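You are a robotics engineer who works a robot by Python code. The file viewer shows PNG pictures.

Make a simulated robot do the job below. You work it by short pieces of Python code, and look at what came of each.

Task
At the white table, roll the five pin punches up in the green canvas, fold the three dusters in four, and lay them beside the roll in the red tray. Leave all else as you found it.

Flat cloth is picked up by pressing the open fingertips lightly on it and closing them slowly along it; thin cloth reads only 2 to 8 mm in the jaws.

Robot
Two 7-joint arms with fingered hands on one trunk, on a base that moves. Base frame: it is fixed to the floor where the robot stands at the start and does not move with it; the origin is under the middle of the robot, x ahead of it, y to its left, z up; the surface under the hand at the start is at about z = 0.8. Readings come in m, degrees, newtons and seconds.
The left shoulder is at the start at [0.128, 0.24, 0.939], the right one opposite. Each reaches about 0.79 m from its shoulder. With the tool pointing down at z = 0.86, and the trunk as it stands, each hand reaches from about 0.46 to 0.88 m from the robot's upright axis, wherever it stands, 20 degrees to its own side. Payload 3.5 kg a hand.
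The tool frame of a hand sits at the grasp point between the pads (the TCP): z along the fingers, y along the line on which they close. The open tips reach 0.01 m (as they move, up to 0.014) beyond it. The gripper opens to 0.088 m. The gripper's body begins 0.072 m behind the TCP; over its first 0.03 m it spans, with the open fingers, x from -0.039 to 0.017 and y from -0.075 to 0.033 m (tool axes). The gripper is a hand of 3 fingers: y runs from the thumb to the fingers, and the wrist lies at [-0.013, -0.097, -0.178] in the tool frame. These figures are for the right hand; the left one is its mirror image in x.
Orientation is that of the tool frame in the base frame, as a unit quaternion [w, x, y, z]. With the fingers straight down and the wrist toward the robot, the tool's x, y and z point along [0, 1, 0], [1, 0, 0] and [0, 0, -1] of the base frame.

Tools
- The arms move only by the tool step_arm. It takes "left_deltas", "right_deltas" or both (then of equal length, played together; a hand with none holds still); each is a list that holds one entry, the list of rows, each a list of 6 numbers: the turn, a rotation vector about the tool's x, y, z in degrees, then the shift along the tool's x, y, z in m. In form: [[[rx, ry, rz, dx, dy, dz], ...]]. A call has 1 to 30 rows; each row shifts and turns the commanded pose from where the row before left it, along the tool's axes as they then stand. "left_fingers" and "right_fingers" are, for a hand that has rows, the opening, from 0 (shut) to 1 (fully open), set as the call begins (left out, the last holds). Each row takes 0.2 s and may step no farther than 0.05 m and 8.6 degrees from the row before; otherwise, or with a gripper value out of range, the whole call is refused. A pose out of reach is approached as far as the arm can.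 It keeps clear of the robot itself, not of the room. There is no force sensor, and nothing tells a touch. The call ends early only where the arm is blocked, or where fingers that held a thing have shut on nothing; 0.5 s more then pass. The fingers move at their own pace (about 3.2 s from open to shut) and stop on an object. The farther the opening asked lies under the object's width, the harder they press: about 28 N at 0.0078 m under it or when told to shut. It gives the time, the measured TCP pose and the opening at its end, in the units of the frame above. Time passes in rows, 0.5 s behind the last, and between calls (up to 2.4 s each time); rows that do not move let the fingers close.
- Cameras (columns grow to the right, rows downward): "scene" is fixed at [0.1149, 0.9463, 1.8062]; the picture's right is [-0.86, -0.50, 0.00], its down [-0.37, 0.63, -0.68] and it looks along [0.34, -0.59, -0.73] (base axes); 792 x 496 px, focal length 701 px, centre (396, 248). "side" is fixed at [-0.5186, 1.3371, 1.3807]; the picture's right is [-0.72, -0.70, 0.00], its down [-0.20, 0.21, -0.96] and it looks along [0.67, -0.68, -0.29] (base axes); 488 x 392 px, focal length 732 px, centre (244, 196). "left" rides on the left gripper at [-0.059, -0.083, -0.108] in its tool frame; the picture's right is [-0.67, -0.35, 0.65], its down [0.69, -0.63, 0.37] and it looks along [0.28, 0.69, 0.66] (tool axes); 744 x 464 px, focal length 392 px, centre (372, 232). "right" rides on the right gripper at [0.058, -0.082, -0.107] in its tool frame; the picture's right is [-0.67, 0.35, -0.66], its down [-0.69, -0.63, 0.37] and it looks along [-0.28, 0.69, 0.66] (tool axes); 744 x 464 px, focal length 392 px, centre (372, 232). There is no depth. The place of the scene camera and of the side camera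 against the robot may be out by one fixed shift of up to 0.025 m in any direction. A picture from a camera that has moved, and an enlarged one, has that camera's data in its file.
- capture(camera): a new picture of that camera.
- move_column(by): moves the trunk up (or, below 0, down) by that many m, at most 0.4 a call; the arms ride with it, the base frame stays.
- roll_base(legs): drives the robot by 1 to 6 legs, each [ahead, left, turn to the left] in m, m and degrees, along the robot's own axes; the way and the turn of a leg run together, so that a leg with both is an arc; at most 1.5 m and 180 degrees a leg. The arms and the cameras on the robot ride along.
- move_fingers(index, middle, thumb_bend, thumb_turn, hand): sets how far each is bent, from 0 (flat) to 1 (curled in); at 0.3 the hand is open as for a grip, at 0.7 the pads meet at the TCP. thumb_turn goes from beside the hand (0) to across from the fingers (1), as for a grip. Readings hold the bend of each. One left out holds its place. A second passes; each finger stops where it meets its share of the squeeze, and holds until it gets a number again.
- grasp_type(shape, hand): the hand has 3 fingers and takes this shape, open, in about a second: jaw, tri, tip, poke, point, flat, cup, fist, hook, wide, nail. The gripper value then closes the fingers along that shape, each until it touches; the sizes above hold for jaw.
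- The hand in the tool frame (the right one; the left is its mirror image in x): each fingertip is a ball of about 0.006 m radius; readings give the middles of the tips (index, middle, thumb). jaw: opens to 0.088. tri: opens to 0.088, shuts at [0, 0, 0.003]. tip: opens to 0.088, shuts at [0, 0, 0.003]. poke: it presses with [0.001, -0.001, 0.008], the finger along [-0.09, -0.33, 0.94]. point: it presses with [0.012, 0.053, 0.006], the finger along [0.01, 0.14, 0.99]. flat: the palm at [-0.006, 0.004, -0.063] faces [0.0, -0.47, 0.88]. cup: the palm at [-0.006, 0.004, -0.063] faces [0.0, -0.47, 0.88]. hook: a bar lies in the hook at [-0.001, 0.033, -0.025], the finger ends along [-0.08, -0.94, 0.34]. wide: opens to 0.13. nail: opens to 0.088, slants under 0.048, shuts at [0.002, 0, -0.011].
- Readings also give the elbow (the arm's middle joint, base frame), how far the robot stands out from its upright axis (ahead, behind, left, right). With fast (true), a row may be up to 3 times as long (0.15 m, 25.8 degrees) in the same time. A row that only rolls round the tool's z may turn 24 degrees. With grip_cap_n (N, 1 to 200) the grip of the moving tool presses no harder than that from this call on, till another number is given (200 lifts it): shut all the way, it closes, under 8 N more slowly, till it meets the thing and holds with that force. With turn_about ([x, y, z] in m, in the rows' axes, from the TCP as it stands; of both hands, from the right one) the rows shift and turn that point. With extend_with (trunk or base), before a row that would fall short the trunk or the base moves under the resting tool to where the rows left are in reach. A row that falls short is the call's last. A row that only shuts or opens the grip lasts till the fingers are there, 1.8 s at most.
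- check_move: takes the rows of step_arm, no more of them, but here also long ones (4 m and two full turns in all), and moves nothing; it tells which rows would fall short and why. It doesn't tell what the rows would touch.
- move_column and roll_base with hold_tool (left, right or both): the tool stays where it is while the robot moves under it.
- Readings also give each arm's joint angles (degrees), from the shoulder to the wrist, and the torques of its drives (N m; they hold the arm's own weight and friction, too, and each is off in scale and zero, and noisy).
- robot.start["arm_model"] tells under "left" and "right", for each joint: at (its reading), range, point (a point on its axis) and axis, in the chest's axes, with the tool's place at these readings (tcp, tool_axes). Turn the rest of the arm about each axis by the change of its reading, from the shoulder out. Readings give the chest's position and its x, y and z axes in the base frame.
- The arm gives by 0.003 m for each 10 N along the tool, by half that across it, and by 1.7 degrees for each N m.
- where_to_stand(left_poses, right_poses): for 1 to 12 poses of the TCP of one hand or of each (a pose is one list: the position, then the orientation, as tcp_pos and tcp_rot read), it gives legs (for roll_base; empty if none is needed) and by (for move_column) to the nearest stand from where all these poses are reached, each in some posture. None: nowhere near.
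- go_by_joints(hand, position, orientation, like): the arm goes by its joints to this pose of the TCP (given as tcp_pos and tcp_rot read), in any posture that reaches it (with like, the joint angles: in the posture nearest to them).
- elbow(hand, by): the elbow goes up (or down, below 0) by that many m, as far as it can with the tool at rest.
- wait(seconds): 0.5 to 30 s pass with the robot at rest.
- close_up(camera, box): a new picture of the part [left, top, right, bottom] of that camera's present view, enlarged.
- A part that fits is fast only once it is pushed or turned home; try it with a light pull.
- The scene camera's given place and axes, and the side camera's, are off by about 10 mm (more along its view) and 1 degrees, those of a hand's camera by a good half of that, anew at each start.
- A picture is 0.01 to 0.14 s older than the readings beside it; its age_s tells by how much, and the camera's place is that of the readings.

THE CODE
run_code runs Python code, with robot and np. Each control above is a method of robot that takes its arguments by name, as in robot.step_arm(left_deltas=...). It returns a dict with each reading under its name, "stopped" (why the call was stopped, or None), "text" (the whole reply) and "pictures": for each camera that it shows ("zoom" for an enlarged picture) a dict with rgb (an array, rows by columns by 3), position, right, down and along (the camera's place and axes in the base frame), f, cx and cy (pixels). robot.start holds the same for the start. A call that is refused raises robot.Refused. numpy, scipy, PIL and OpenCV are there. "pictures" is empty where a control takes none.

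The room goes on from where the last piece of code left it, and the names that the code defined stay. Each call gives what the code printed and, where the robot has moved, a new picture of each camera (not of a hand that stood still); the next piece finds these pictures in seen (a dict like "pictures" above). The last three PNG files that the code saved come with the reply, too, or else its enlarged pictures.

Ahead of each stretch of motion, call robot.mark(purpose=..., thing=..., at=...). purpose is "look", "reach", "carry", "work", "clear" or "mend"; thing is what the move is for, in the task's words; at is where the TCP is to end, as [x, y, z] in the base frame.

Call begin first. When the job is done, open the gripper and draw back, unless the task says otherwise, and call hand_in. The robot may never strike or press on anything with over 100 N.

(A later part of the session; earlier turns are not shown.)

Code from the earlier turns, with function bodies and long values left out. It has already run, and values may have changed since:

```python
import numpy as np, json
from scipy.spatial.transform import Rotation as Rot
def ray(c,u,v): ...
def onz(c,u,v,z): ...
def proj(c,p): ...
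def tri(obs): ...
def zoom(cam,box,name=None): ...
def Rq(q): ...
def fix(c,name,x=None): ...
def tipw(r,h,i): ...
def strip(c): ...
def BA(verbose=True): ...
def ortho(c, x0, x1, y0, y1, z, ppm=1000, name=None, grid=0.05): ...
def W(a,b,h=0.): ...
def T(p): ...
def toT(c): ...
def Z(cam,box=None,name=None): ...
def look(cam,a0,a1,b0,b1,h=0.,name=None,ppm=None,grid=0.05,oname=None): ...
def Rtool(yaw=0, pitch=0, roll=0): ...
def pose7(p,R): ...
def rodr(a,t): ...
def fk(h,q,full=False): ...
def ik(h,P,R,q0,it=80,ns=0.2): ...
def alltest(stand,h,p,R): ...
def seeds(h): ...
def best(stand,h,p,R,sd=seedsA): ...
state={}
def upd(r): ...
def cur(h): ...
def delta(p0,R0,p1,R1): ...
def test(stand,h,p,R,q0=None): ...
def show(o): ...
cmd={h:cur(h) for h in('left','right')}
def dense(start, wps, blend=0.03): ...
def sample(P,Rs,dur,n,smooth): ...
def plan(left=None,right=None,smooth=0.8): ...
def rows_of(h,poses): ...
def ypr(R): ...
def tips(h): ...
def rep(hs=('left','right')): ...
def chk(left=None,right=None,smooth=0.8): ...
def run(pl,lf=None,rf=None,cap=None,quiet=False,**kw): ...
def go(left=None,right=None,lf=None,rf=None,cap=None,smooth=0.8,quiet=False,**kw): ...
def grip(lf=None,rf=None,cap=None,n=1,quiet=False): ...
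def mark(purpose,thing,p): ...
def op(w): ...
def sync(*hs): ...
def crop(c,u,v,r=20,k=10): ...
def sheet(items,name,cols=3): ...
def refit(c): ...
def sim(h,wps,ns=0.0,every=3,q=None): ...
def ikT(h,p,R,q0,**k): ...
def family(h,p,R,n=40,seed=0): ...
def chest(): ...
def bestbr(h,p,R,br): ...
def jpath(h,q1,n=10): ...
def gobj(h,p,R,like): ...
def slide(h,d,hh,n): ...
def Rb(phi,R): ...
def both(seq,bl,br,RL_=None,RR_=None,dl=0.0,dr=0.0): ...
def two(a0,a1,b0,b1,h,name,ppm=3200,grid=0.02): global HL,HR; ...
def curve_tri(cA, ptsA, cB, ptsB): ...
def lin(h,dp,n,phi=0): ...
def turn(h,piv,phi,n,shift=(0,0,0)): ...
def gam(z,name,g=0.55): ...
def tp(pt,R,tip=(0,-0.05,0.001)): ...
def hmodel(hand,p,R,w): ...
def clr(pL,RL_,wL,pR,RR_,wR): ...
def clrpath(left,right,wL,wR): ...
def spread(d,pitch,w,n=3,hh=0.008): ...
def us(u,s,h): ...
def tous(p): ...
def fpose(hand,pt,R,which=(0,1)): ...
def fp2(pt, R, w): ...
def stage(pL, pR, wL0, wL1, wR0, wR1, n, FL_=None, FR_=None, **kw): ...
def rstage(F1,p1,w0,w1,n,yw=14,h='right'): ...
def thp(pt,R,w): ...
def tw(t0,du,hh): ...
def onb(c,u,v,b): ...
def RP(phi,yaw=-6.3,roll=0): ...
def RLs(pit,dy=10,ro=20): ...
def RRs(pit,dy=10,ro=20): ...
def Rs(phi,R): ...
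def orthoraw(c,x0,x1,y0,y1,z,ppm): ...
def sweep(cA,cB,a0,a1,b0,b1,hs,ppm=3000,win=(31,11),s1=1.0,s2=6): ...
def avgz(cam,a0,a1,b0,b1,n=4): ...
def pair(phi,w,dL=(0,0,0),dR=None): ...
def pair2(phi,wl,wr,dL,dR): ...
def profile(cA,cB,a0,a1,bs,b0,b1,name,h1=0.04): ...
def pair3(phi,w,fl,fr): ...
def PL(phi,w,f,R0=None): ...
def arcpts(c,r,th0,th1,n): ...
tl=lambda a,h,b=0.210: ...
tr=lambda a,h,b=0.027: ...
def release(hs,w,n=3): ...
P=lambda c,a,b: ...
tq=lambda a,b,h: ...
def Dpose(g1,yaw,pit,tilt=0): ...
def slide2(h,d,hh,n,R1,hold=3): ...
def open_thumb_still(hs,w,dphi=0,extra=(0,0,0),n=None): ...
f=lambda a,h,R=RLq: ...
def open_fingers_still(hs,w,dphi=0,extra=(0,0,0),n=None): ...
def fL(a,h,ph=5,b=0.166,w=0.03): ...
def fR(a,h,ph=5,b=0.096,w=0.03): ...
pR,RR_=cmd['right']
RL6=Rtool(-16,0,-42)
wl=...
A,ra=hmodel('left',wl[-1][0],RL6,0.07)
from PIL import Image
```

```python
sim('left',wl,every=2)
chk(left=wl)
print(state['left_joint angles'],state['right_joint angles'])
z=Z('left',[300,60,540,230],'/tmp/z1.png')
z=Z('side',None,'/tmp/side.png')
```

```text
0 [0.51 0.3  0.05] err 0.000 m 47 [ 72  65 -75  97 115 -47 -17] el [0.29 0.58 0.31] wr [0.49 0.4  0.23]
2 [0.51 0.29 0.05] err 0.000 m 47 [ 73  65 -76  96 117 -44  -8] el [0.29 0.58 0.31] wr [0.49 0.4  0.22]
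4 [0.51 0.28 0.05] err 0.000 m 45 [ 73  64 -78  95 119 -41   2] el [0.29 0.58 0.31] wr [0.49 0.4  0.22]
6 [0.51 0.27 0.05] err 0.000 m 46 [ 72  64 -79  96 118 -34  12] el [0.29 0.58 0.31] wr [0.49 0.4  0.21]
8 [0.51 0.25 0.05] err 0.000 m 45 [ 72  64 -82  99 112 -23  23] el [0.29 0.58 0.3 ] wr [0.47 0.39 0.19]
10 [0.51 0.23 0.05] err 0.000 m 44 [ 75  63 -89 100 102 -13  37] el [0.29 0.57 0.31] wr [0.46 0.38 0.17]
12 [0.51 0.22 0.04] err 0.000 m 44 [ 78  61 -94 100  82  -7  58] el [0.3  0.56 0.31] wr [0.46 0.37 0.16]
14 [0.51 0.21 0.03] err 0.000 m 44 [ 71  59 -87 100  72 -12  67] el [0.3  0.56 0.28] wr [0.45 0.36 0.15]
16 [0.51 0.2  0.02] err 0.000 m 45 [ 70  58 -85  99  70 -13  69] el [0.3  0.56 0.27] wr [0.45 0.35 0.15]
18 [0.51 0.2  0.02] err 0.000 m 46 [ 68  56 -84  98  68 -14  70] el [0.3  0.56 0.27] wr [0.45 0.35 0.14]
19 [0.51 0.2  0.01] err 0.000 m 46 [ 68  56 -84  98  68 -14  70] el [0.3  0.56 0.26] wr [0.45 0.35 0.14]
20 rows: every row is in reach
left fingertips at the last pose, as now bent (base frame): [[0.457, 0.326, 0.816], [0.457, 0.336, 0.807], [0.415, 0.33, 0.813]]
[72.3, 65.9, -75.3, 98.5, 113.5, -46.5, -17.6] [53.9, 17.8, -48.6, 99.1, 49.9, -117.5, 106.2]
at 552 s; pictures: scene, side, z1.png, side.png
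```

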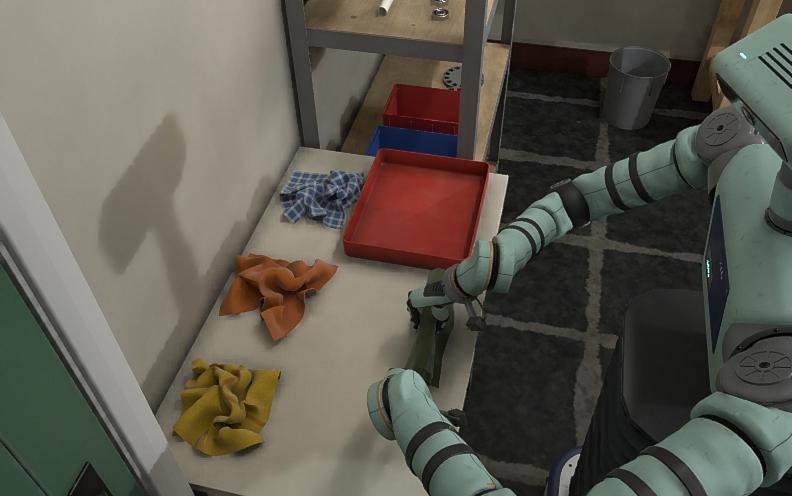

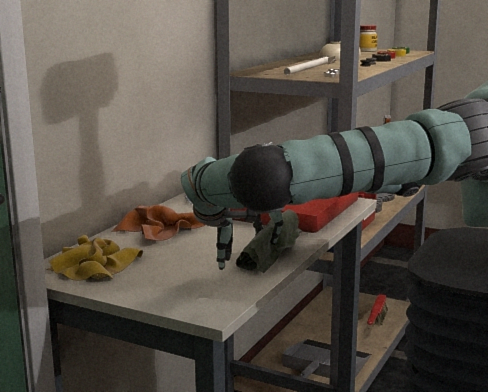

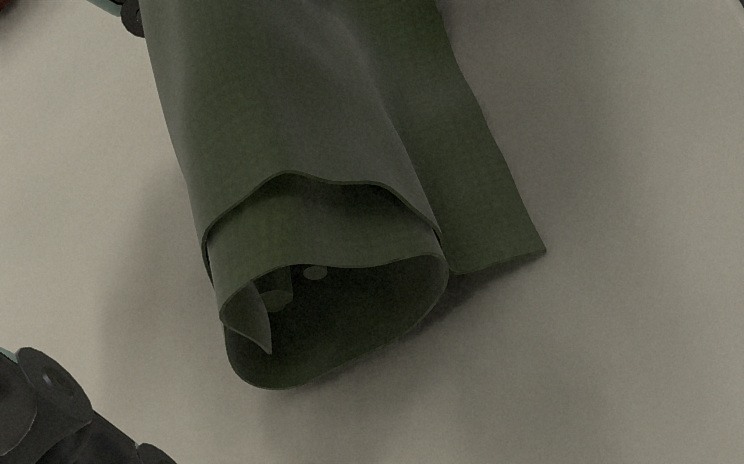

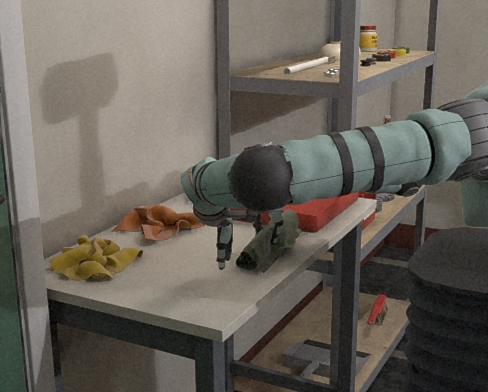

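```python
mark('reach','left end of the canvas roll',(0.511,0.197,0.0145))
go(left=wl,lf=op(0.068))
print(state['left_joint angles'],state['left_elbow'] if 'left_elbow' in state else '')
```

```text
left p [0.5124 0.1967 0.0153] ypr [-16.1   0.1 -41.8] off [ 1.4 -0.3  0.8] w 0.0665 el [0.3  0.56 0.26] q [ 67  56 -82  99  66 -15  71]
    tips [[0.5488, 0.1797, 0.0163], [0.5525, 0.1898, 0.0077], [0.472, 0.2065, 0.0143]] bend [0.39, 0.39, 0.41, 0.99]
[67.3, 56.1, -82.5, 98.6, 66.3, -15.3, 71.1] [0.131, 0.618, 1.064]
at 557 s; pictures: scene, left, side
```

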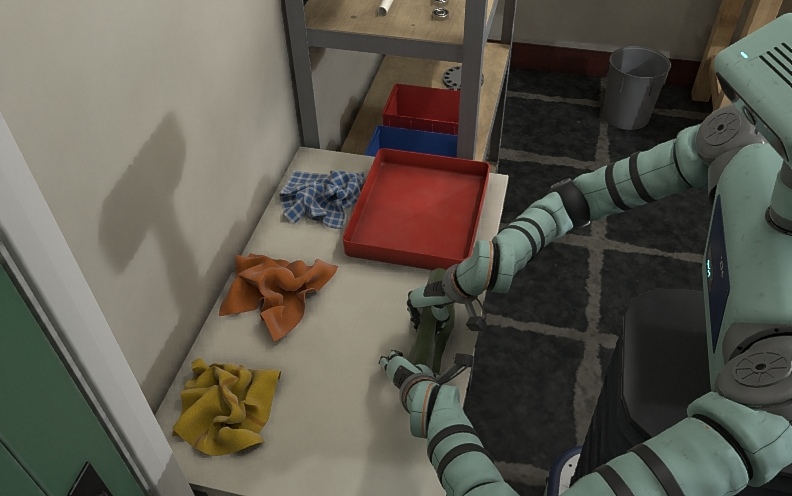

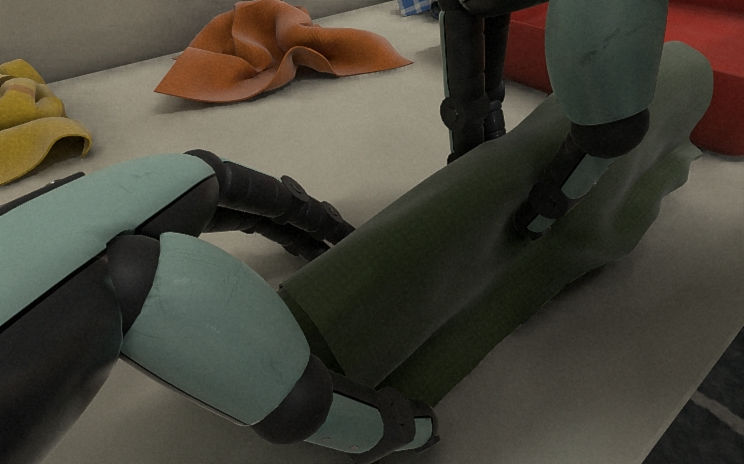

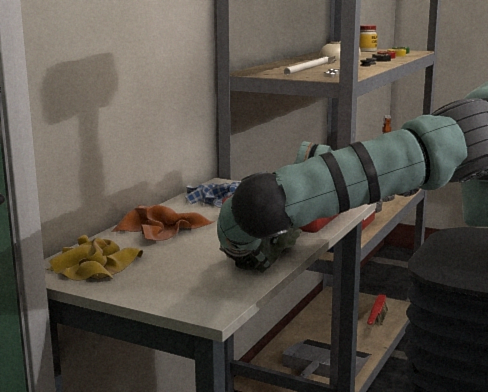

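```python
mark('reach','left end of the canvas roll',(0.511,0.197,0.0145))
grip(lf=0,cap=10,n=2)
rep(['right'])
z=Z('left',[220,100,700,464],'/tmp/z1.png')
z=Z('right',None,'/tmp/z2.png')
```

```text
left p [0.5128 0.1966 0.0158] ypr [-16.1   0.1 -41.8] off [ 1.8 -0.4  1.3] w 0.0023 el [0.3  0.56 0.26] q [ 67  56 -82  99  66 -15  71]
    tips [[0.52, 0.1878, 0.016], [0.5172, 0.1995, 0.0056], [0.5017, 0.1964, 0.0147]] bend [0.65, 0.7, 0.66, 1.0]
right p [0.5174 0.1246 0.035 ] ypr [-4.3  1.6  0.2] off [-1.1 -1.2 -1.5] w 0.0046 el [ 0.3  -0.14  0.14] q [  54   18  -49   99   50 -117  106]
    tips [[0.5222, 0.1306, 0.031], [0.5213, 0.1127, 0.0304], [0.4966, 0.1246, 0.0322]] bend [0.67, 0.68, 0.6, 1.0]
at 561 s; pictures: scene, left, side, z1.png, z2.png
```

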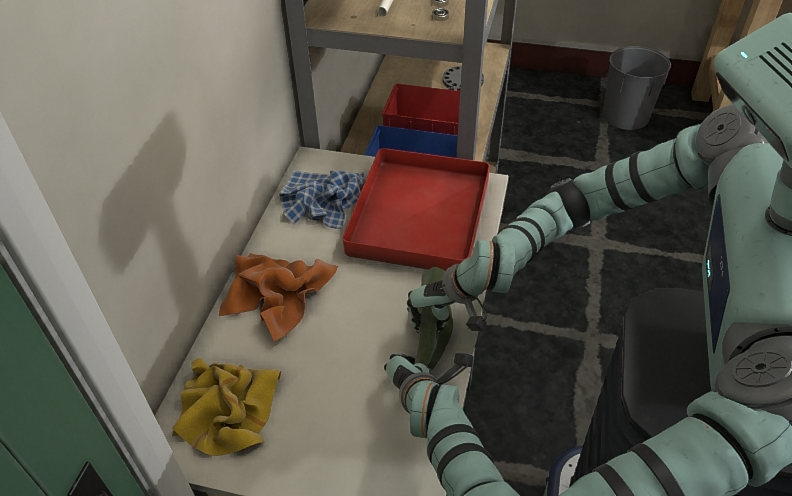

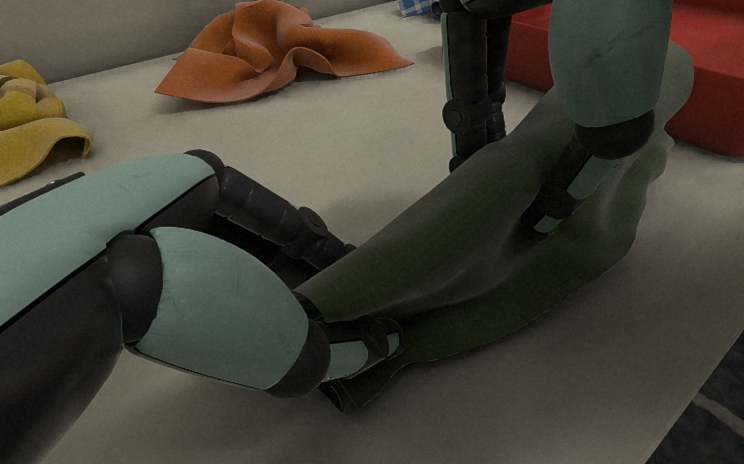

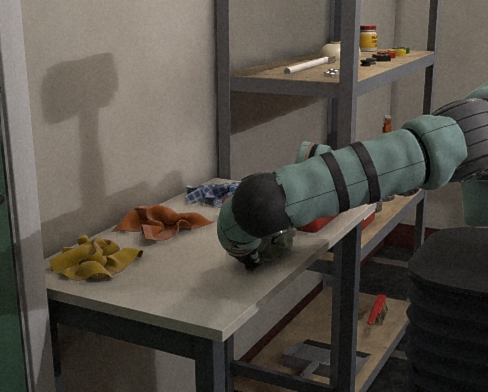

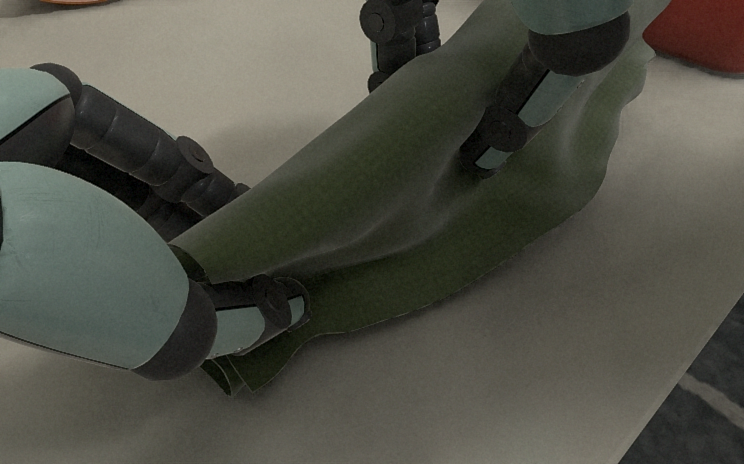

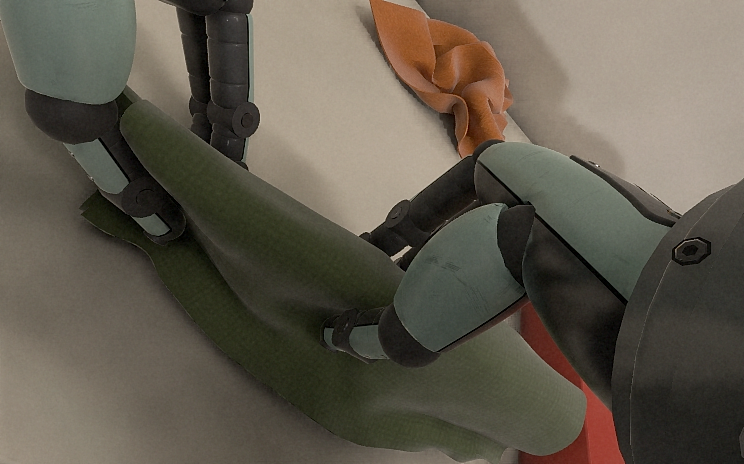

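```python
def rigid(piv,rotv,dp,n,ease=True):
    out={}
    for h in('left','right'):
        p,R=cmd[h];L=[]
        for i in range(n):
            s=(i+1)/n
            if ease: s=0.5*s+0.5*(s*s*(3-2*s))
            Q=Rot.from_rotvec(np.array(rotv,float)*s,degrees=True).as_matrix()
            L.append((np.array(piv)+Q@(p-np.array(piv))+np.array(dp)*s,Q@R))
        out[h]=L
    return out
pl=rigid(cmd['right'][0],(11,0,0),(0,0,0.015),9)
print(pl['left'][-1][0],ypr(pl['left'][-1][1]),pl['right'][-1][0],ypr(pl['right'][-1][1]))
r=robot.check_move(left_deltas=[rows_of('left',pl['left'])],right_deltas=[rows_of('right',pl['right'])]);print(r['text'])
mark('carry','canvas roll',(0.53,-0.18,0.03))
run(pl)
z=Z('side',[180,170,380,330],'/tmp/z1.png')
```

```text
[0.511  0.1999 0.0435] [-15.7  -3.  -31.4] [0.5185 0.1258 0.0515] [-4.8  0.9 11. ]
every row is in reach
left fingertips at the last pose, as now bent (base frame): [[0.444, 0.328, 0.843], [0.439, 0.34, 0.835], [0.424, 0.331, 0.843]]
right fingertips at the last pose, as now bent (base frame): [[0.466, 0.272, 0.848], [0.469, 0.254, 0.843], [0.442, 0.258, 0.848]]
left p [0.5124 0.1995 0.0438] ypr [-15.4  -3.1 -31.5] off [ 1.4 -0.4  0.3] w 0.0019 el [0.31 0.55 0.29] q [ 73  57 -81 104  67 -34  82]
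    tips [[0.5197, 0.1908, 0.0423], [0.5164, 0.2049, 0.0354], [0.5004, 0.1977, 0.0433]] bend [0.65, 0.71, 0.66, 1.0]
right p [0.5174 0.1249 0.0506] ypr [-4.6  0.6 11.2] off [-1.1 -0.9 -0.9] w 0.0046 el [ 0.29 -0.16  0.13] q [  51   22  -44  104   50 -108  105]
    tips [[0.5222, 0.1315, 0.0478], [0.5212, 0.1141, 0.0438], [0.4966, 0.1254, 0.0479]] bend [0.67, 0.68, 0.6, 1.0]
at 563 s; pictures: scene, right, left, side, z1.png
```

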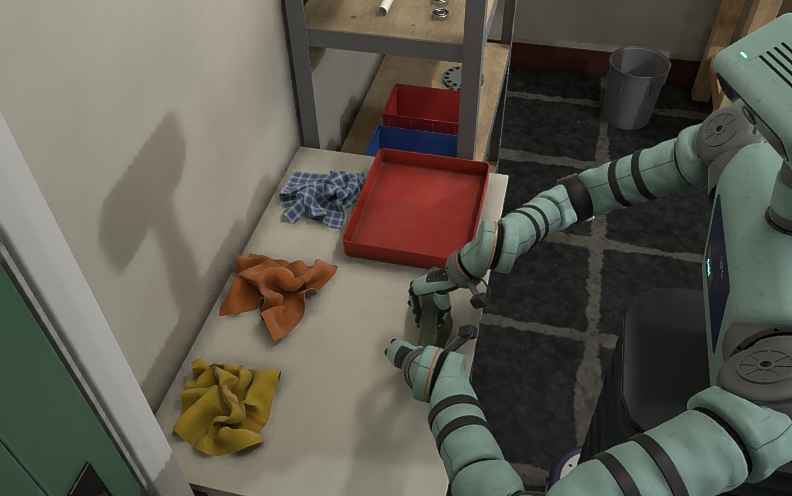

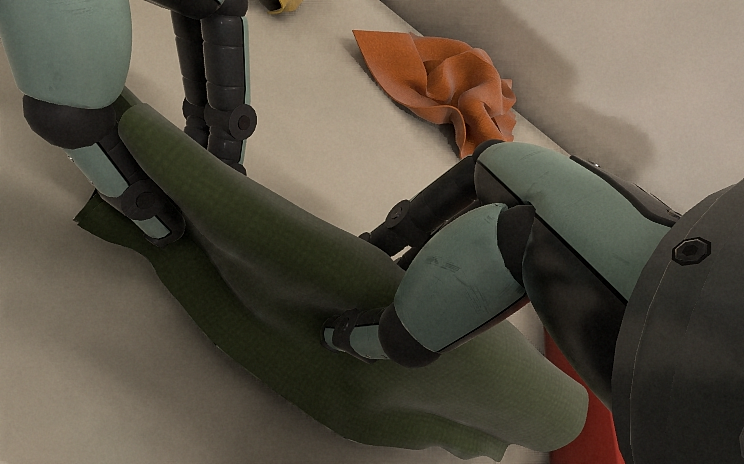

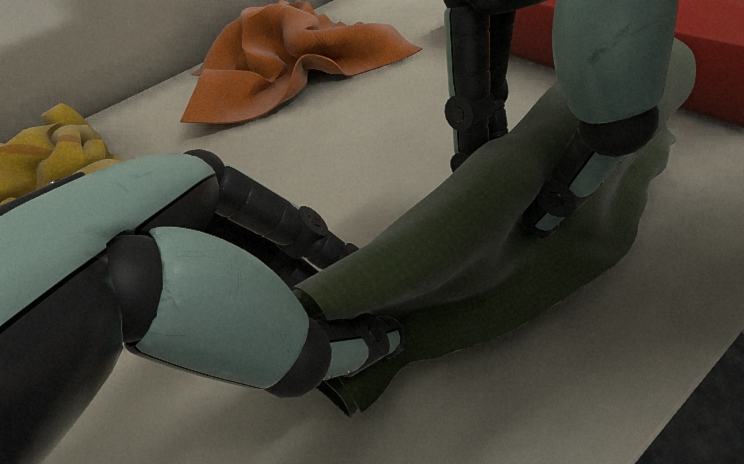

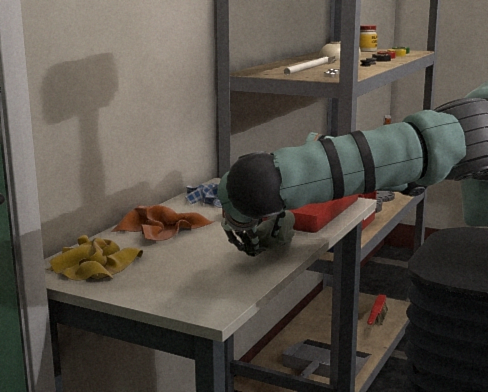

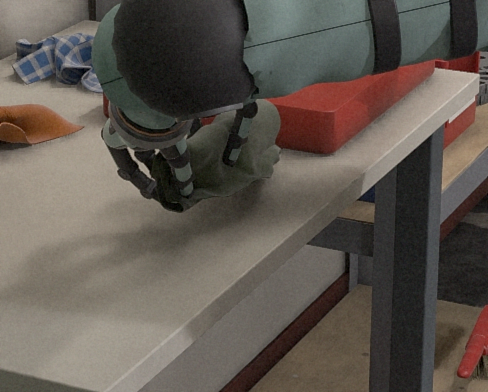

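```python
pl=rigid(cmd['right'][0],(0,0,0),(0.03,0,0.043),8)
r=robot.check_move(left_deltas=[rows_of('left',pl['left'])],right_deltas=[rows_of('right',pl['right'])]);print(r['text'][:60])
run(pl)
print({k:v for k,v in state.items() if 'base' in k or 'stand' in k or 'chest' in k})
z=Z('side',[180,150,380,310],'/tmp/z1.png')
```

```text
every row is in reach
left fingertips at the last pose, as n
left p [0.5417 0.1995 0.0869] ypr [-15.4  -3.2 -31.5] off [ 0.7 -0.4  0.4] w 0.0019 el [0.32 0.55 0.32] q [ 81  58 -82 101  81 -34  74]
    tips [[0.5489, 0.1908, 0.0854], [0.5457, 0.205, 0.0785], [0.5297, 0.1977, 0.0864]] bend [0.65, 0.71, 0.66, 1.0]
right p [0.5469 0.1249 0.0933] ypr [-4.5  0.6 11.3] off [-1.6 -0.9 -1.2] w 0.0046 el [ 0.31 -0.15  0.16] q [  58   21  -41  100   57 -111  104]
    tips [[0.5516, 0.1315, 0.0906], [0.5507, 0.1141, 0.0865], [0.5261, 0.1254, 0.0906]] bend [0.67, 0.68, 0.6, 1.0]
{'stands out': [0.6, 0.26, 0.48, 0.35], 'chest position': [-0.0185, 0.1337, 1.1355], 'chest axes': [[0.9478, 0.2764, -0.1587], [-0.2801, 0.96, -0.0006], [0.1522, 0.045, 0.9873]]}
at 565 s; pictures: scene, right, left, side, z1.png
```

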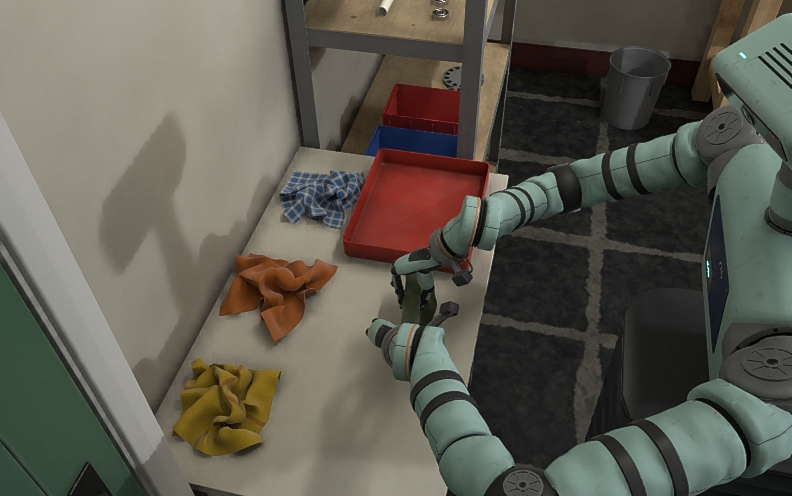

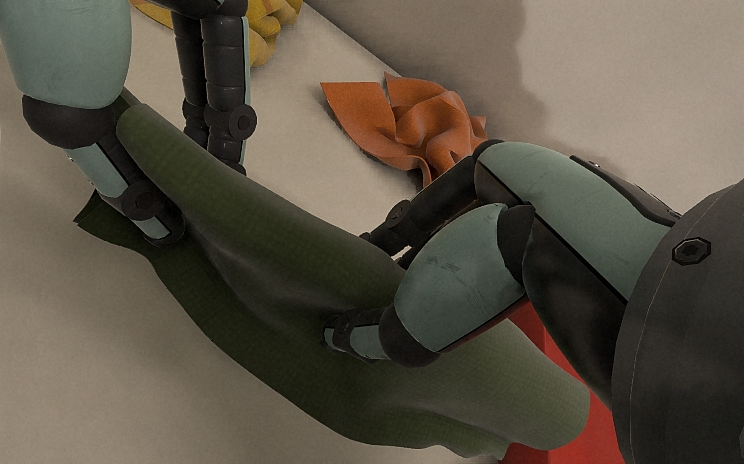

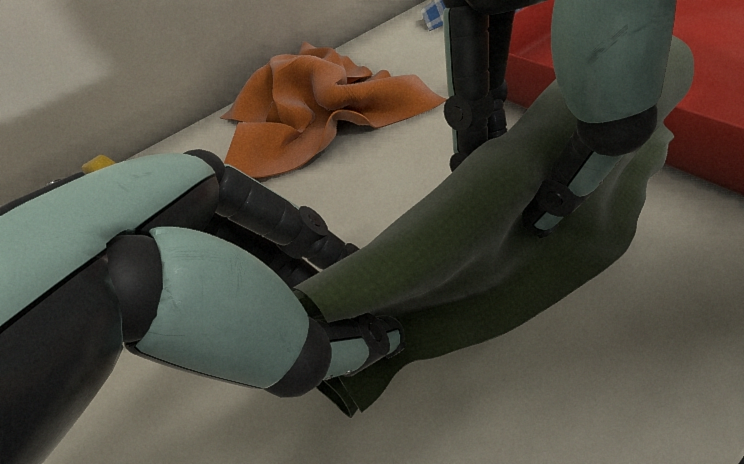

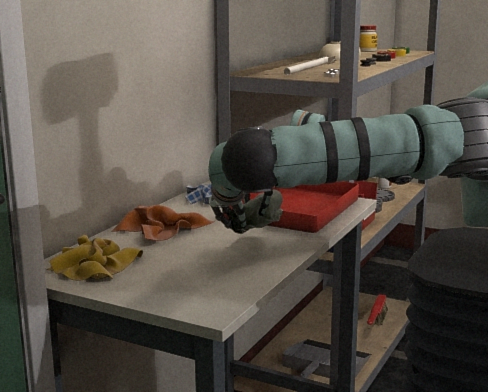

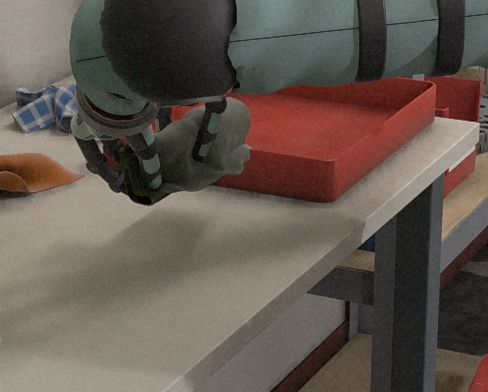

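```python
def ona(c,u,v,a):
    d=c['along']+c['right']*(u-c['cx'])/c['f']+c['down']*(v-c['cy'])/c['f']
    t=(a-c['position'][0])/d[0];return c['position']+t*d
for uv in[(146,204),(180,194),(210,184),(240,173),(250,155),(235,98)]:
    print(uv,np.round(ona(z,*uv,0.54),3),np.round(ona(z,*uv,0.52),3))
zl=Z('left')
for uv in[(355,415),(410,362),(500,330),(600,275),(640,225),(670,135)]:
    print(uv,np.round(ona(zl,*uv,0.54),3),np.round(ona(zl,*uv,0.52),3))
```

```text
(146, 204) [0.54  0.195 0.066] [0.52  0.232 0.081]
(180, 194) [0.54  0.133 0.055] [0.52  0.172 0.071]
(210, 184) [0.54  0.075 0.046] [0.52  0.116 0.062]
(240, 173) [0.54  0.013 0.038] [0.52  0.055 0.054]
(250, 155) [ 0.54  -0.008  0.049] [0.52  0.035 0.064]
(235, 98) [0.54  0.025 0.113] [0.52  0.067 0.126]
(355, 415) [0.54  0.223 0.021] [0.52  0.222 0.075]
(410, 362) [0.54  0.188 0.026] [0.52  0.197 0.079]
(500, 330) [ 0.54   0.121 -0.032] [0.52  0.149 0.037]
(600, 275) [ 0.54  -0.013 -0.109] [ 0.52   0.053 -0.019]
(640, 225) [ 0.54  -0.055 -0.077] [0.52  0.022 0.004]
(670, 135) [ 0.54  -0.028  0.032] [0.52  0.042 0.083]
at 565 s; pictures: none, as the robot has not moved
```

```python
c0={h:cmd[h] for h in cmd};m0={h:cur(h) for h in cmd}
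r=upd(robot.roll_base(legs=[[0,-0.303,0]]));print(r['stopped'])
rep(['left','right'])
for h in cmd:
    p,R=cur(h);Q=R@m0[h][1].T
    cmd[h]=(p+Q@(c0[h][0]-m0[h][0]),Q@c0[h][1])
print(cmd['left'][0],cmd['right'][0],state['chest position'])
z=Z('side',[230,150,430,310],'/tmp/z1.png')
z=look('scene',0.44,0.76,-0.37,0.0,0.0,'/tmp/z2.png')
```

```text
None
left p [ 0.5425 -0.1002  0.0864] ypr [-15.4  -3.1 -31.7] off [   1.5 -300.1   -0.1] w 0.0019 el [0.32 0.24 0.32] q [ 81  58 -82 101  81 -34  74]
    tips [[0.5498, -0.1089, 0.0849], [0.5465, -0.0948, 0.078], [0.5305, -0.102, 0.0859]] bend [0.65, 0.71, 0.66, 1.0]
right p [ 0.5476 -0.1748  0.0936] ypr [-4.5  0.6 11.1] off [  -0.9 -300.6   -0.9] w 0.0046 el [ 0.31 -0.45  0.16] q [  58   21  -41  100   57 -111  103]
    tips [[0.5523, -0.1682, 0.0908], [0.5514, -0.1856, 0.0868], [0.5268, -0.1743, 0.0909]] bend [0.67, 0.68, 0.6, 1.0]
[ 0.5418 -0.0998  0.086 ] [ 0.5492 -0.1739  0.0948] [0.0653, -0.1535, 1.1355]
at 567 s; pictures: scene, right, left, side, z1.png, z2.png
```

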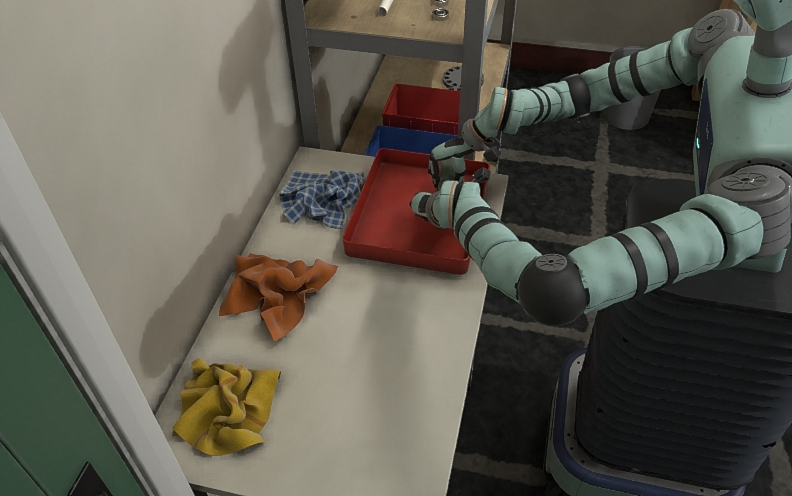

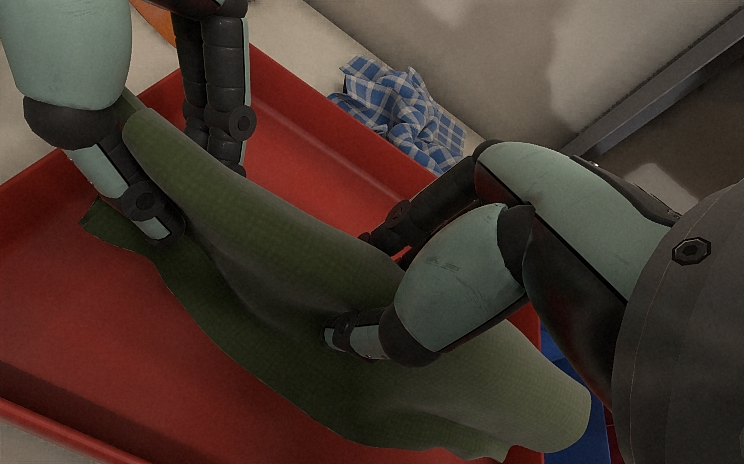

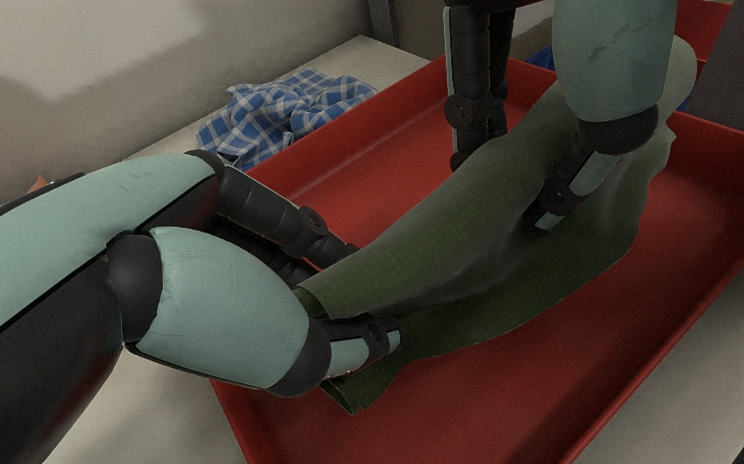

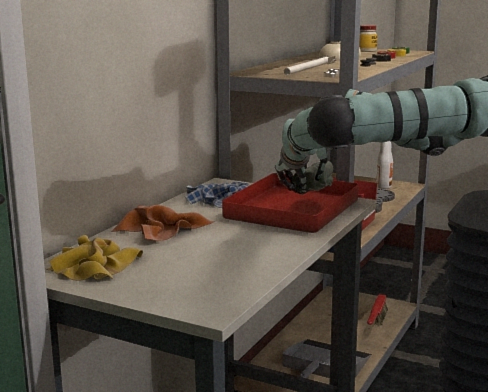

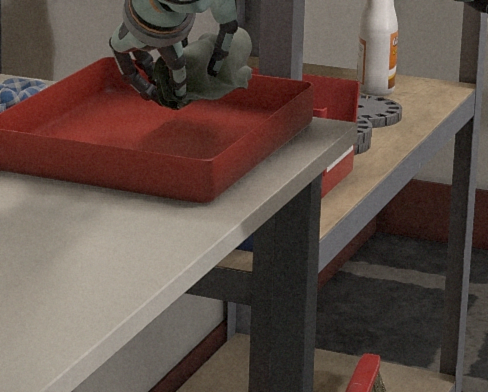

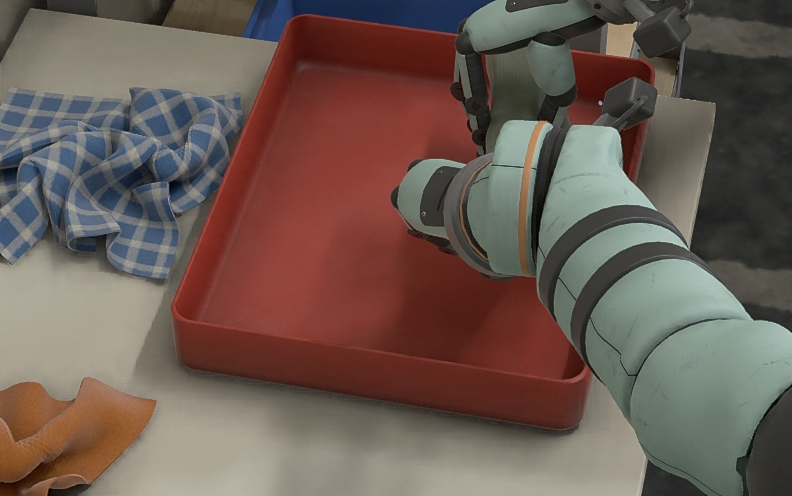

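```python
two(0.45,0.74,-0.37,-0.01,0.045,'/tmp/o1.png',ppm=2000,grid=0.02)
zs=Z('side',[255,140,355,220],'/tmp/z1.png')
# roll's right end: silhouettes in both hand cameras
HL=Z('left');HR=Z('right')
for uv in [(590,400),(575,440),(545,452),(503,460)]:
    print('R',uv,[np.round(ona(HR,*uv,a),3) for a in (0.52,0.535,0.55)])
for uv in [(680,37),(696,60),(690,95),(672,135)]:
    print('L',uv,[np.round(ona(HL,*uv,a),3) for a in (0.52,0.535,0.55)])
print(tri([(HL,355,415),(HR,80,224)]),tri([(HL,672,135),(HR,503,460)]))
```

```text
R (590, 400) [array([ 0.52 , -0.242,  0.145]), array([ 0.535, -0.267,  0.128]), array([ 0.55 , -0.291,  0.11 ])]
R (575, 440) [array([ 0.52 , -0.263,  0.123]), array([ 0.535, -0.293,  0.1  ]), array([ 0.55 , -0.323,  0.077])]
R (545, 452) [array([ 0.52 , -0.269,  0.105]), array([ 0.535, -0.3  ,  0.078]), array([ 0.55 , -0.331,  0.051])]
R (503, 460) [array([ 0.52 , -0.271,  0.081]), array([ 0.535, -0.303,  0.048]), array([ 0.55 , -0.334,  0.016])]
L (680, 37) [array([ 0.52 , -0.227,  0.141]), array([ 0.535, -0.27 ,  0.12 ]), array([ 0.55 , -0.313,  0.099])]
L (696, 60) [array([ 0.52 , -0.249,  0.124]), array([ 0.535, -0.299,  0.097]), array([ 0.55 , -0.349,  0.07 ])]
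L (690, 95) [array([ 0.52 , -0.26 ,  0.104]), array([ 0.535, -0.313,  0.072]), array([ 0.55 , -0.366,  0.039])]
L (672, 135) [array([ 0.52 , -0.26 ,  0.084]), array([ 0.535, -0.314,  0.045]), array([ 0.55 , -0.367,  0.007])]
(array([ 0.5217, -0.081 ,  0.0741]), array([0.0005, 0.0005])) (array([ 0.5273, -0.2864,  0.065 ]), array([0.0001, 0.0001]))
at 567 s; pictures: o1.png, z1.png
```

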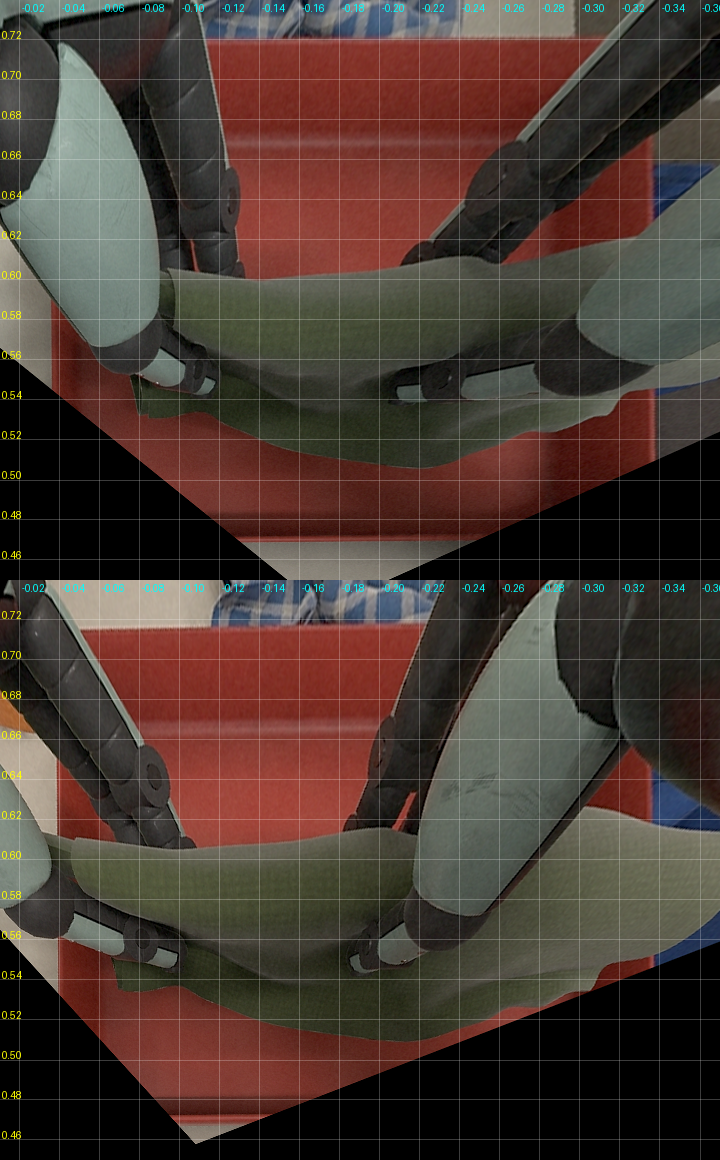

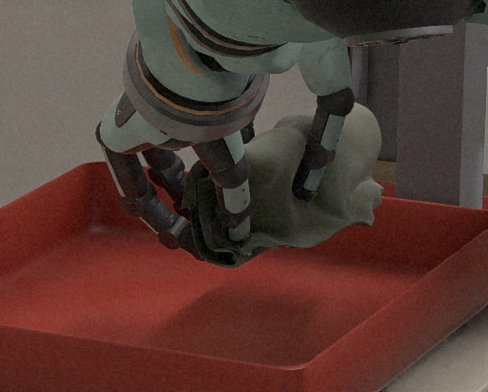

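```python
TRAY=[0.472,0.717,-0.336,-0.038,0.046]
def rimclr(h,p,R,w):
    P,r=hmodel(h,p,R,w);a0,a1,b0,b1,ht=TRAY;best=[]
    for q,rr in zip(P,r):
        ds=[]
        for lo,hi in (((a0-.002,b0,0),(a0+.003,b1,ht)),((a1-.003,b0,0),(a1+.002,b1,ht)),((a0,b0-.002,0),(a1,b0+.003,ht)),((a0,b1-.003,0),(a1,b1+.002,ht))):
            ds.append(np.linalg.norm(q-np.clip(q,lo,hi))-rr)
        best.append(min(ds))
    i=int(np.argmin(best));return round(best[i],4),i
C0={h:cmd[h] for h in cmd}
def both(a,h,phi,db=-0.004):
    piv=C0['right'][0];out={}
    for k in C0:
        p,R=C0[k];Q=Rot.from_euler('y',phi,degrees=True).as_matrix()
        out[k]=(np.array([a,piv[1]+db,h])+Q@(p-piv),Q@R)
    return out
for a,h,phi in[(0.58,0.06,-15),(0.585,0.038,-22),(0.555,0.031,-20),(0.54,0.028,-14),(0.527,0.026,-6),(0.52,0.025,0)]:
    B=both(a,h,phi);print(a,h,phi,[(k,np.round(B[k][0],3),rimclr(k,*B[k],0.006),rimclr(k,*B[k],0.035)) for k in B])
WP=[both(0.572,0.068,-12),both(0.585,0.038,-22)]
wl=[(*B['left'],s) for B,s in zip(WP,(0.008,0.005))];wr=[(*B['right'],s) for B,s in zip(WP,(0.008,0.005))]
chk(wl,wr);sim('left',wl,every=4);sim('right',wr,every=4)
```

```text
0.58 0.06 -15 [('left', array([ 0.575, -0.104,  0.05 ]), (np.float64(0.0358), 2), (np.float64(0.0334), 2)), ('right', array([ 0.58 , -0.178,  0.06 ]), (np.float64(0.0607), 3), (np.float64(0.0597), 2))]
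0.585 0.038 -22 [('left', array([ 0.581, -0.104,  0.027]), (np.float64(0.0122), 8), (np.float64(0.0122), 8)), ('right', array([ 0.585, -0.178,  0.038]), (np.float64(0.0377), 9), (np.float64(0.0377), 9))]
0.555 0.031 -20 [('left', array([ 0.551, -0.104,  0.02 ]), (np.float64(0.0063), 8), (np.float64(0.0063), 8)), ('right', array([ 0.555, -0.178,  0.031]), (np.float64(0.016), 3), (np.float64(0.016), 3))]
0.54 0.028 -14 [('left', array([ 0.535, -0.104,  0.018]), (np.float64(0.006), 8), (np.float64(0.006), 8)), ('right', array([ 0.54 , -0.178,  0.028]), (np.float64(0.0155), 3), (np.float64(0.0096), 2))]
0.527 0.026 -6 [('left', array([ 0.521, -0.104,  0.016]), (np.float64(0.0066), 8), (np.float64(0.0023), 2)), ('right', array([ 0.527, -0.178,  0.026]), (np.float64(0.0113), 2), (np.float64(0.0058), 2))]
0.52 0.025 0 [('left', array([ 0.513, -0.104,  0.016]), (np.float64(0.0055), 2), (np.float64(-0.0007), 2)), ('right', array([ 0.52 , -0.178,  0.025]), (np.float64(0.0109), 2), (np.float64(0.0071), 2))]
14 rows: every row is in reach
left fingertips at the last pose, as now bent (base frame): [[0.597, 0.054, 0.829], [0.593, 0.068, 0.821], [0.578, 0.056, 0.823]]
right fingertips at the last pose, as now bent (base frame): [[0.614, -0.003, 0.836], [0.619, -0.02, 0.832], [0.592, -0.016, 0.826]]
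0 [ 0.54 -0.1   0.08] err 0.000 m 45 [ 80  57 -83  99  80 -33  72] el [0.32 0.25 0.32] wr [0.48 0.02 0.23]
4 [ 0.56 -0.1   0.06] err 0.000 m 46 [ 73  55 -78  98  60 -30  78] el [0.32 0.24 0.28] wr [0.48 0.02 0.2 ]
8 [ 0.57 -0.1   0.04] err 0.000 m 48 [ 66  52 -73  96  46 -29  81] el [0.31 0.24 0.25] wr [0.48 0.02 0.17]
12 [ 0.58 -0.1   0.03] err 0.000 m 51 [ 60  49 -68  93  35 -27  81] el [0.3  0.24 0.22] wr [0.47 0.02 0.15]
13 [ 0.58 -0.1   0.03] err 0.000 m 51 [ 60  49 -68  93  34 -27  81] el [0.3  0.24 0.22] wr [0.47 0.02 0.14]
0 [ 0.55 -0.17  0.09] err 0.000 m 44 [  58   21  -41   99   55 -109  103] el [ 0.32 -0.45  0.16] wr [ 0.45 -0.21  0.26]
4 [ 0.57 -0.18  0.07] err 0.000 m 45 [ 55  23 -47  99  38 -95 101] el [ 0.31 -0.46  0.15] wr [ 0.44 -0.21  0.22]
8 [ 0.58 -0.18  0.05] err 0.000 m 47 [ 53  24 -51  97  27 -87 102] el [ 0.3  -0.47  0.14] wr [ 0.43 -0.22  0.18]
12 [ 0.58 -0.18  0.04] err 0.000 m 47 [ 52  24 -54  95  18 -81 104] el [ 0.29 -0.47  0.14] wr [ 0.43 -0.22  0.16]
at 567 s; pictures: scene, side
```

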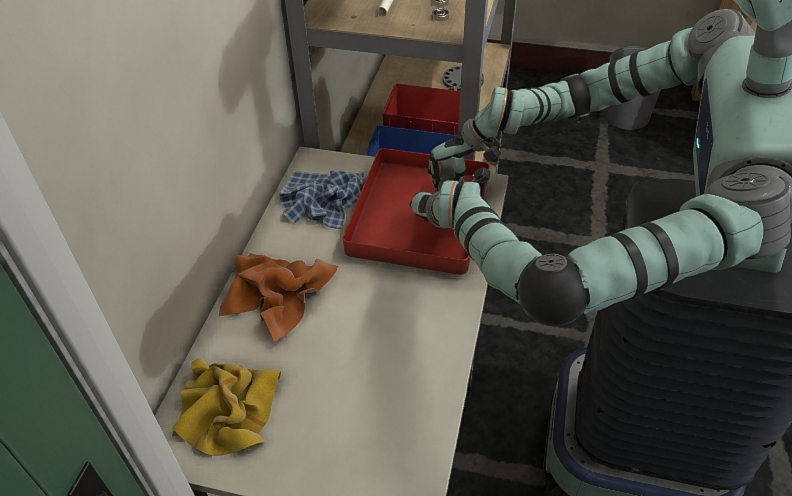

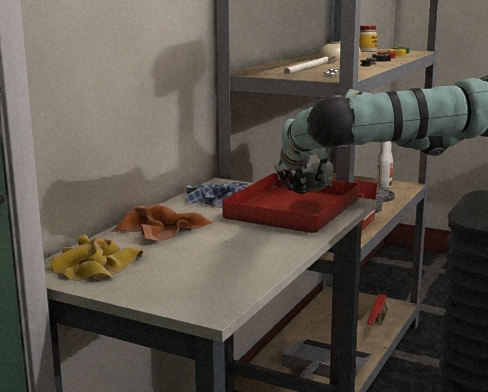

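```python
DB=-0.011
WP=[both(0.572,0.068,-12,DB*0.7),both(0.587,0.039,-24,DB)]
for B in WP: print([(k,np.round(B[k][0],3),rimclr(k,*B[k],0.006)) for k in B])
wl=[(*B['left'],s) for B,s in zip(WP,(0.007,0.004))];wr=[(*B['right'],s) for B,s in zip(WP,(0.007,0.004))]
mark('carry','canvas roll',(0.527,-0.185,0.028))
go(wl,wr)
zs=Z('side',[255,150,355,230],'/tmp/z1.png')
```

```text
[('left', array([ 0.567, -0.108,  0.058]), (np.float64(0.0454), 2)), ('right', array([ 0.572, -0.182,  0.068]), (np.float64(0.0672), 3))]
[('left', array([ 0.584, -0.111,  0.028]), (np.float64(0.0135), 8)), ('right', array([ 0.587, -0.185,  0.039]), (np.float64(0.0353), 9))]
left p [ 0.5842 -0.1131  0.0286] ypr [-16.4  19.9 -24.7] off [ 0.4 -2.3  0.7] w 0.0 el [0.29 0.23 0.21] q [ 58  47 -65  94  30 -29  82]
    tips [[0.589, -0.1216, 0.0293], [0.5913, -0.1076, 0.0226], [0.5736, -0.1142, 0.0242]] bend [0.67, 0.71, 0.68, 1.0]
right p [ 0.5848 -0.1877  0.0375] ypr [-5.2 24.5 13.2] off [-2.2 -2.8 -1.5] w 0.0042 el [ 0.28 -0.48  0.13] q [ 50  25 -53  98  14 -80 104]
    tips [[0.5903, -0.1811, 0.0369], [0.5911, -0.1985, 0.0328], [0.5669, -0.1871, 0.0266]] bend [0.66, 0.68, 0.6, 1.0]
at 571 s; pictures: scene, right, left, side, z1.png
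```

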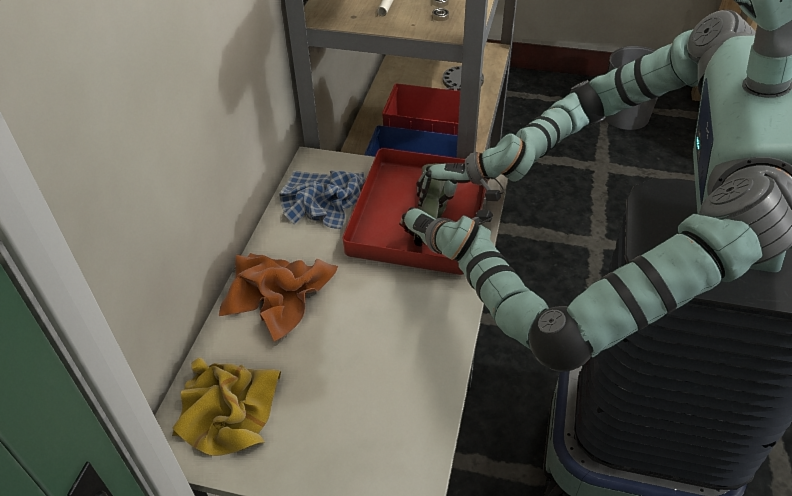

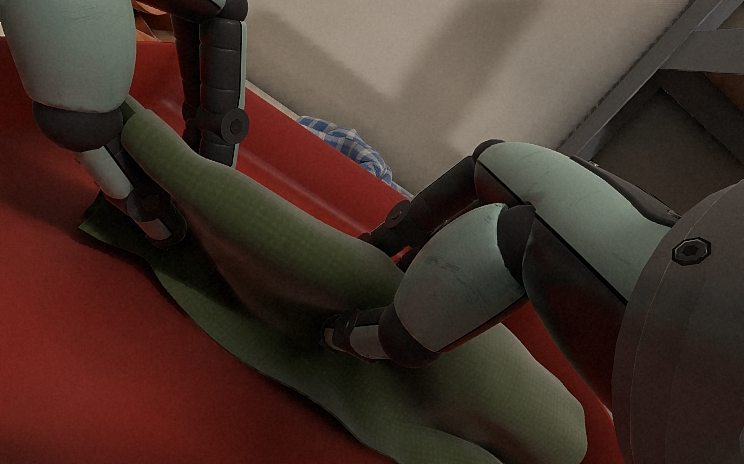

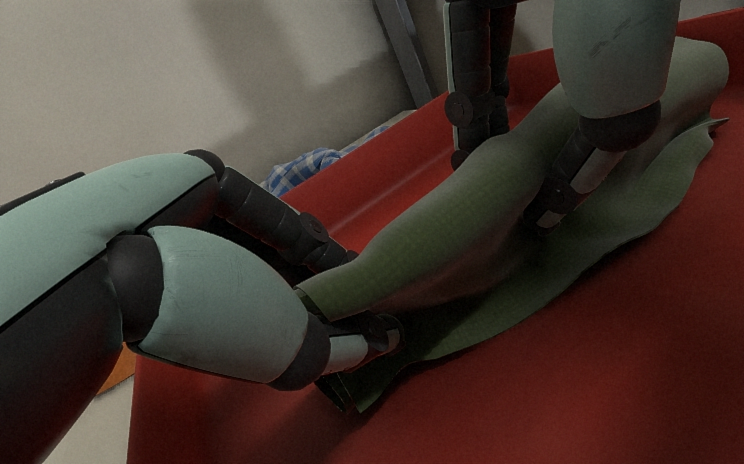

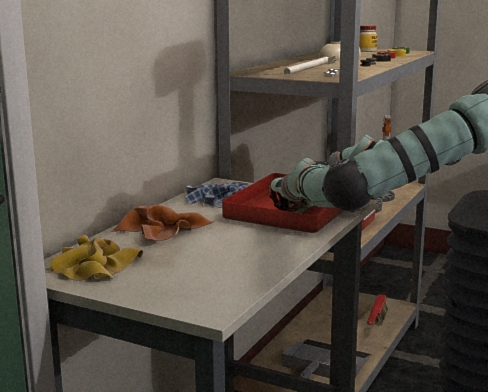

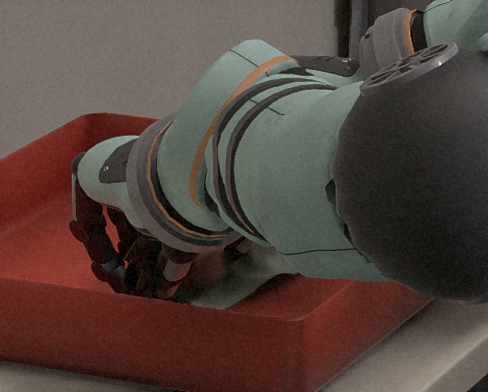

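```python
WP=[both(0.555,0.036,-23,DB+0.002)]
for B in WP: print([(k,np.round(B[k][0],3),rimclr(k,*B[k],0.006)) for k in B])
wl=[(*B['left'],0.004) for B in WP];wr=[(*B['right'],0.004) for B in WP]
go(wl,wr)
two(0.45,0.62,-0.35,-0.03,0.004,'/tmp/o1.png',ppm=2800,grid=0.02)
```

```text
[('left', array([ 0.552, -0.109,  0.025]), (np.float64(0.0106), 8)), ('right', array([ 0.555, -0.183,  0.036]), (np.float64(0.0164), 3))]
left p [ 0.5522 -0.1111  0.0255] ypr [-16.   19.3 -25.1] off [ 0.6 -2.2  0.5] w 0.0 el [0.27 0.24 0.2 ] q [ 53  49 -62 102  28 -34  85]
    tips [[0.5553, -0.1196, 0.027], [0.5576, -0.1068, 0.0189], [0.5415, -0.1123, 0.0212]] bend [0.69, 0.71, 0.68, 1.0]
right p [ 0.5526 -0.1855  0.0354] ypr [-5.  23.6 13.3] off [-2.4 -2.6 -0.6] w 0.0042 el [ 0.27 -0.49  0.12] q [ 46  26 -54 104  15 -86 105]
    tips [[0.558, -0.1789, 0.0348], [0.5588, -0.1963, 0.0306], [0.5345, -0.185, 0.0248]] bend [0.67, 0.68, 0.6, 1.0]
at 574 s; pictures: scene, right, left, side, o1.png
```

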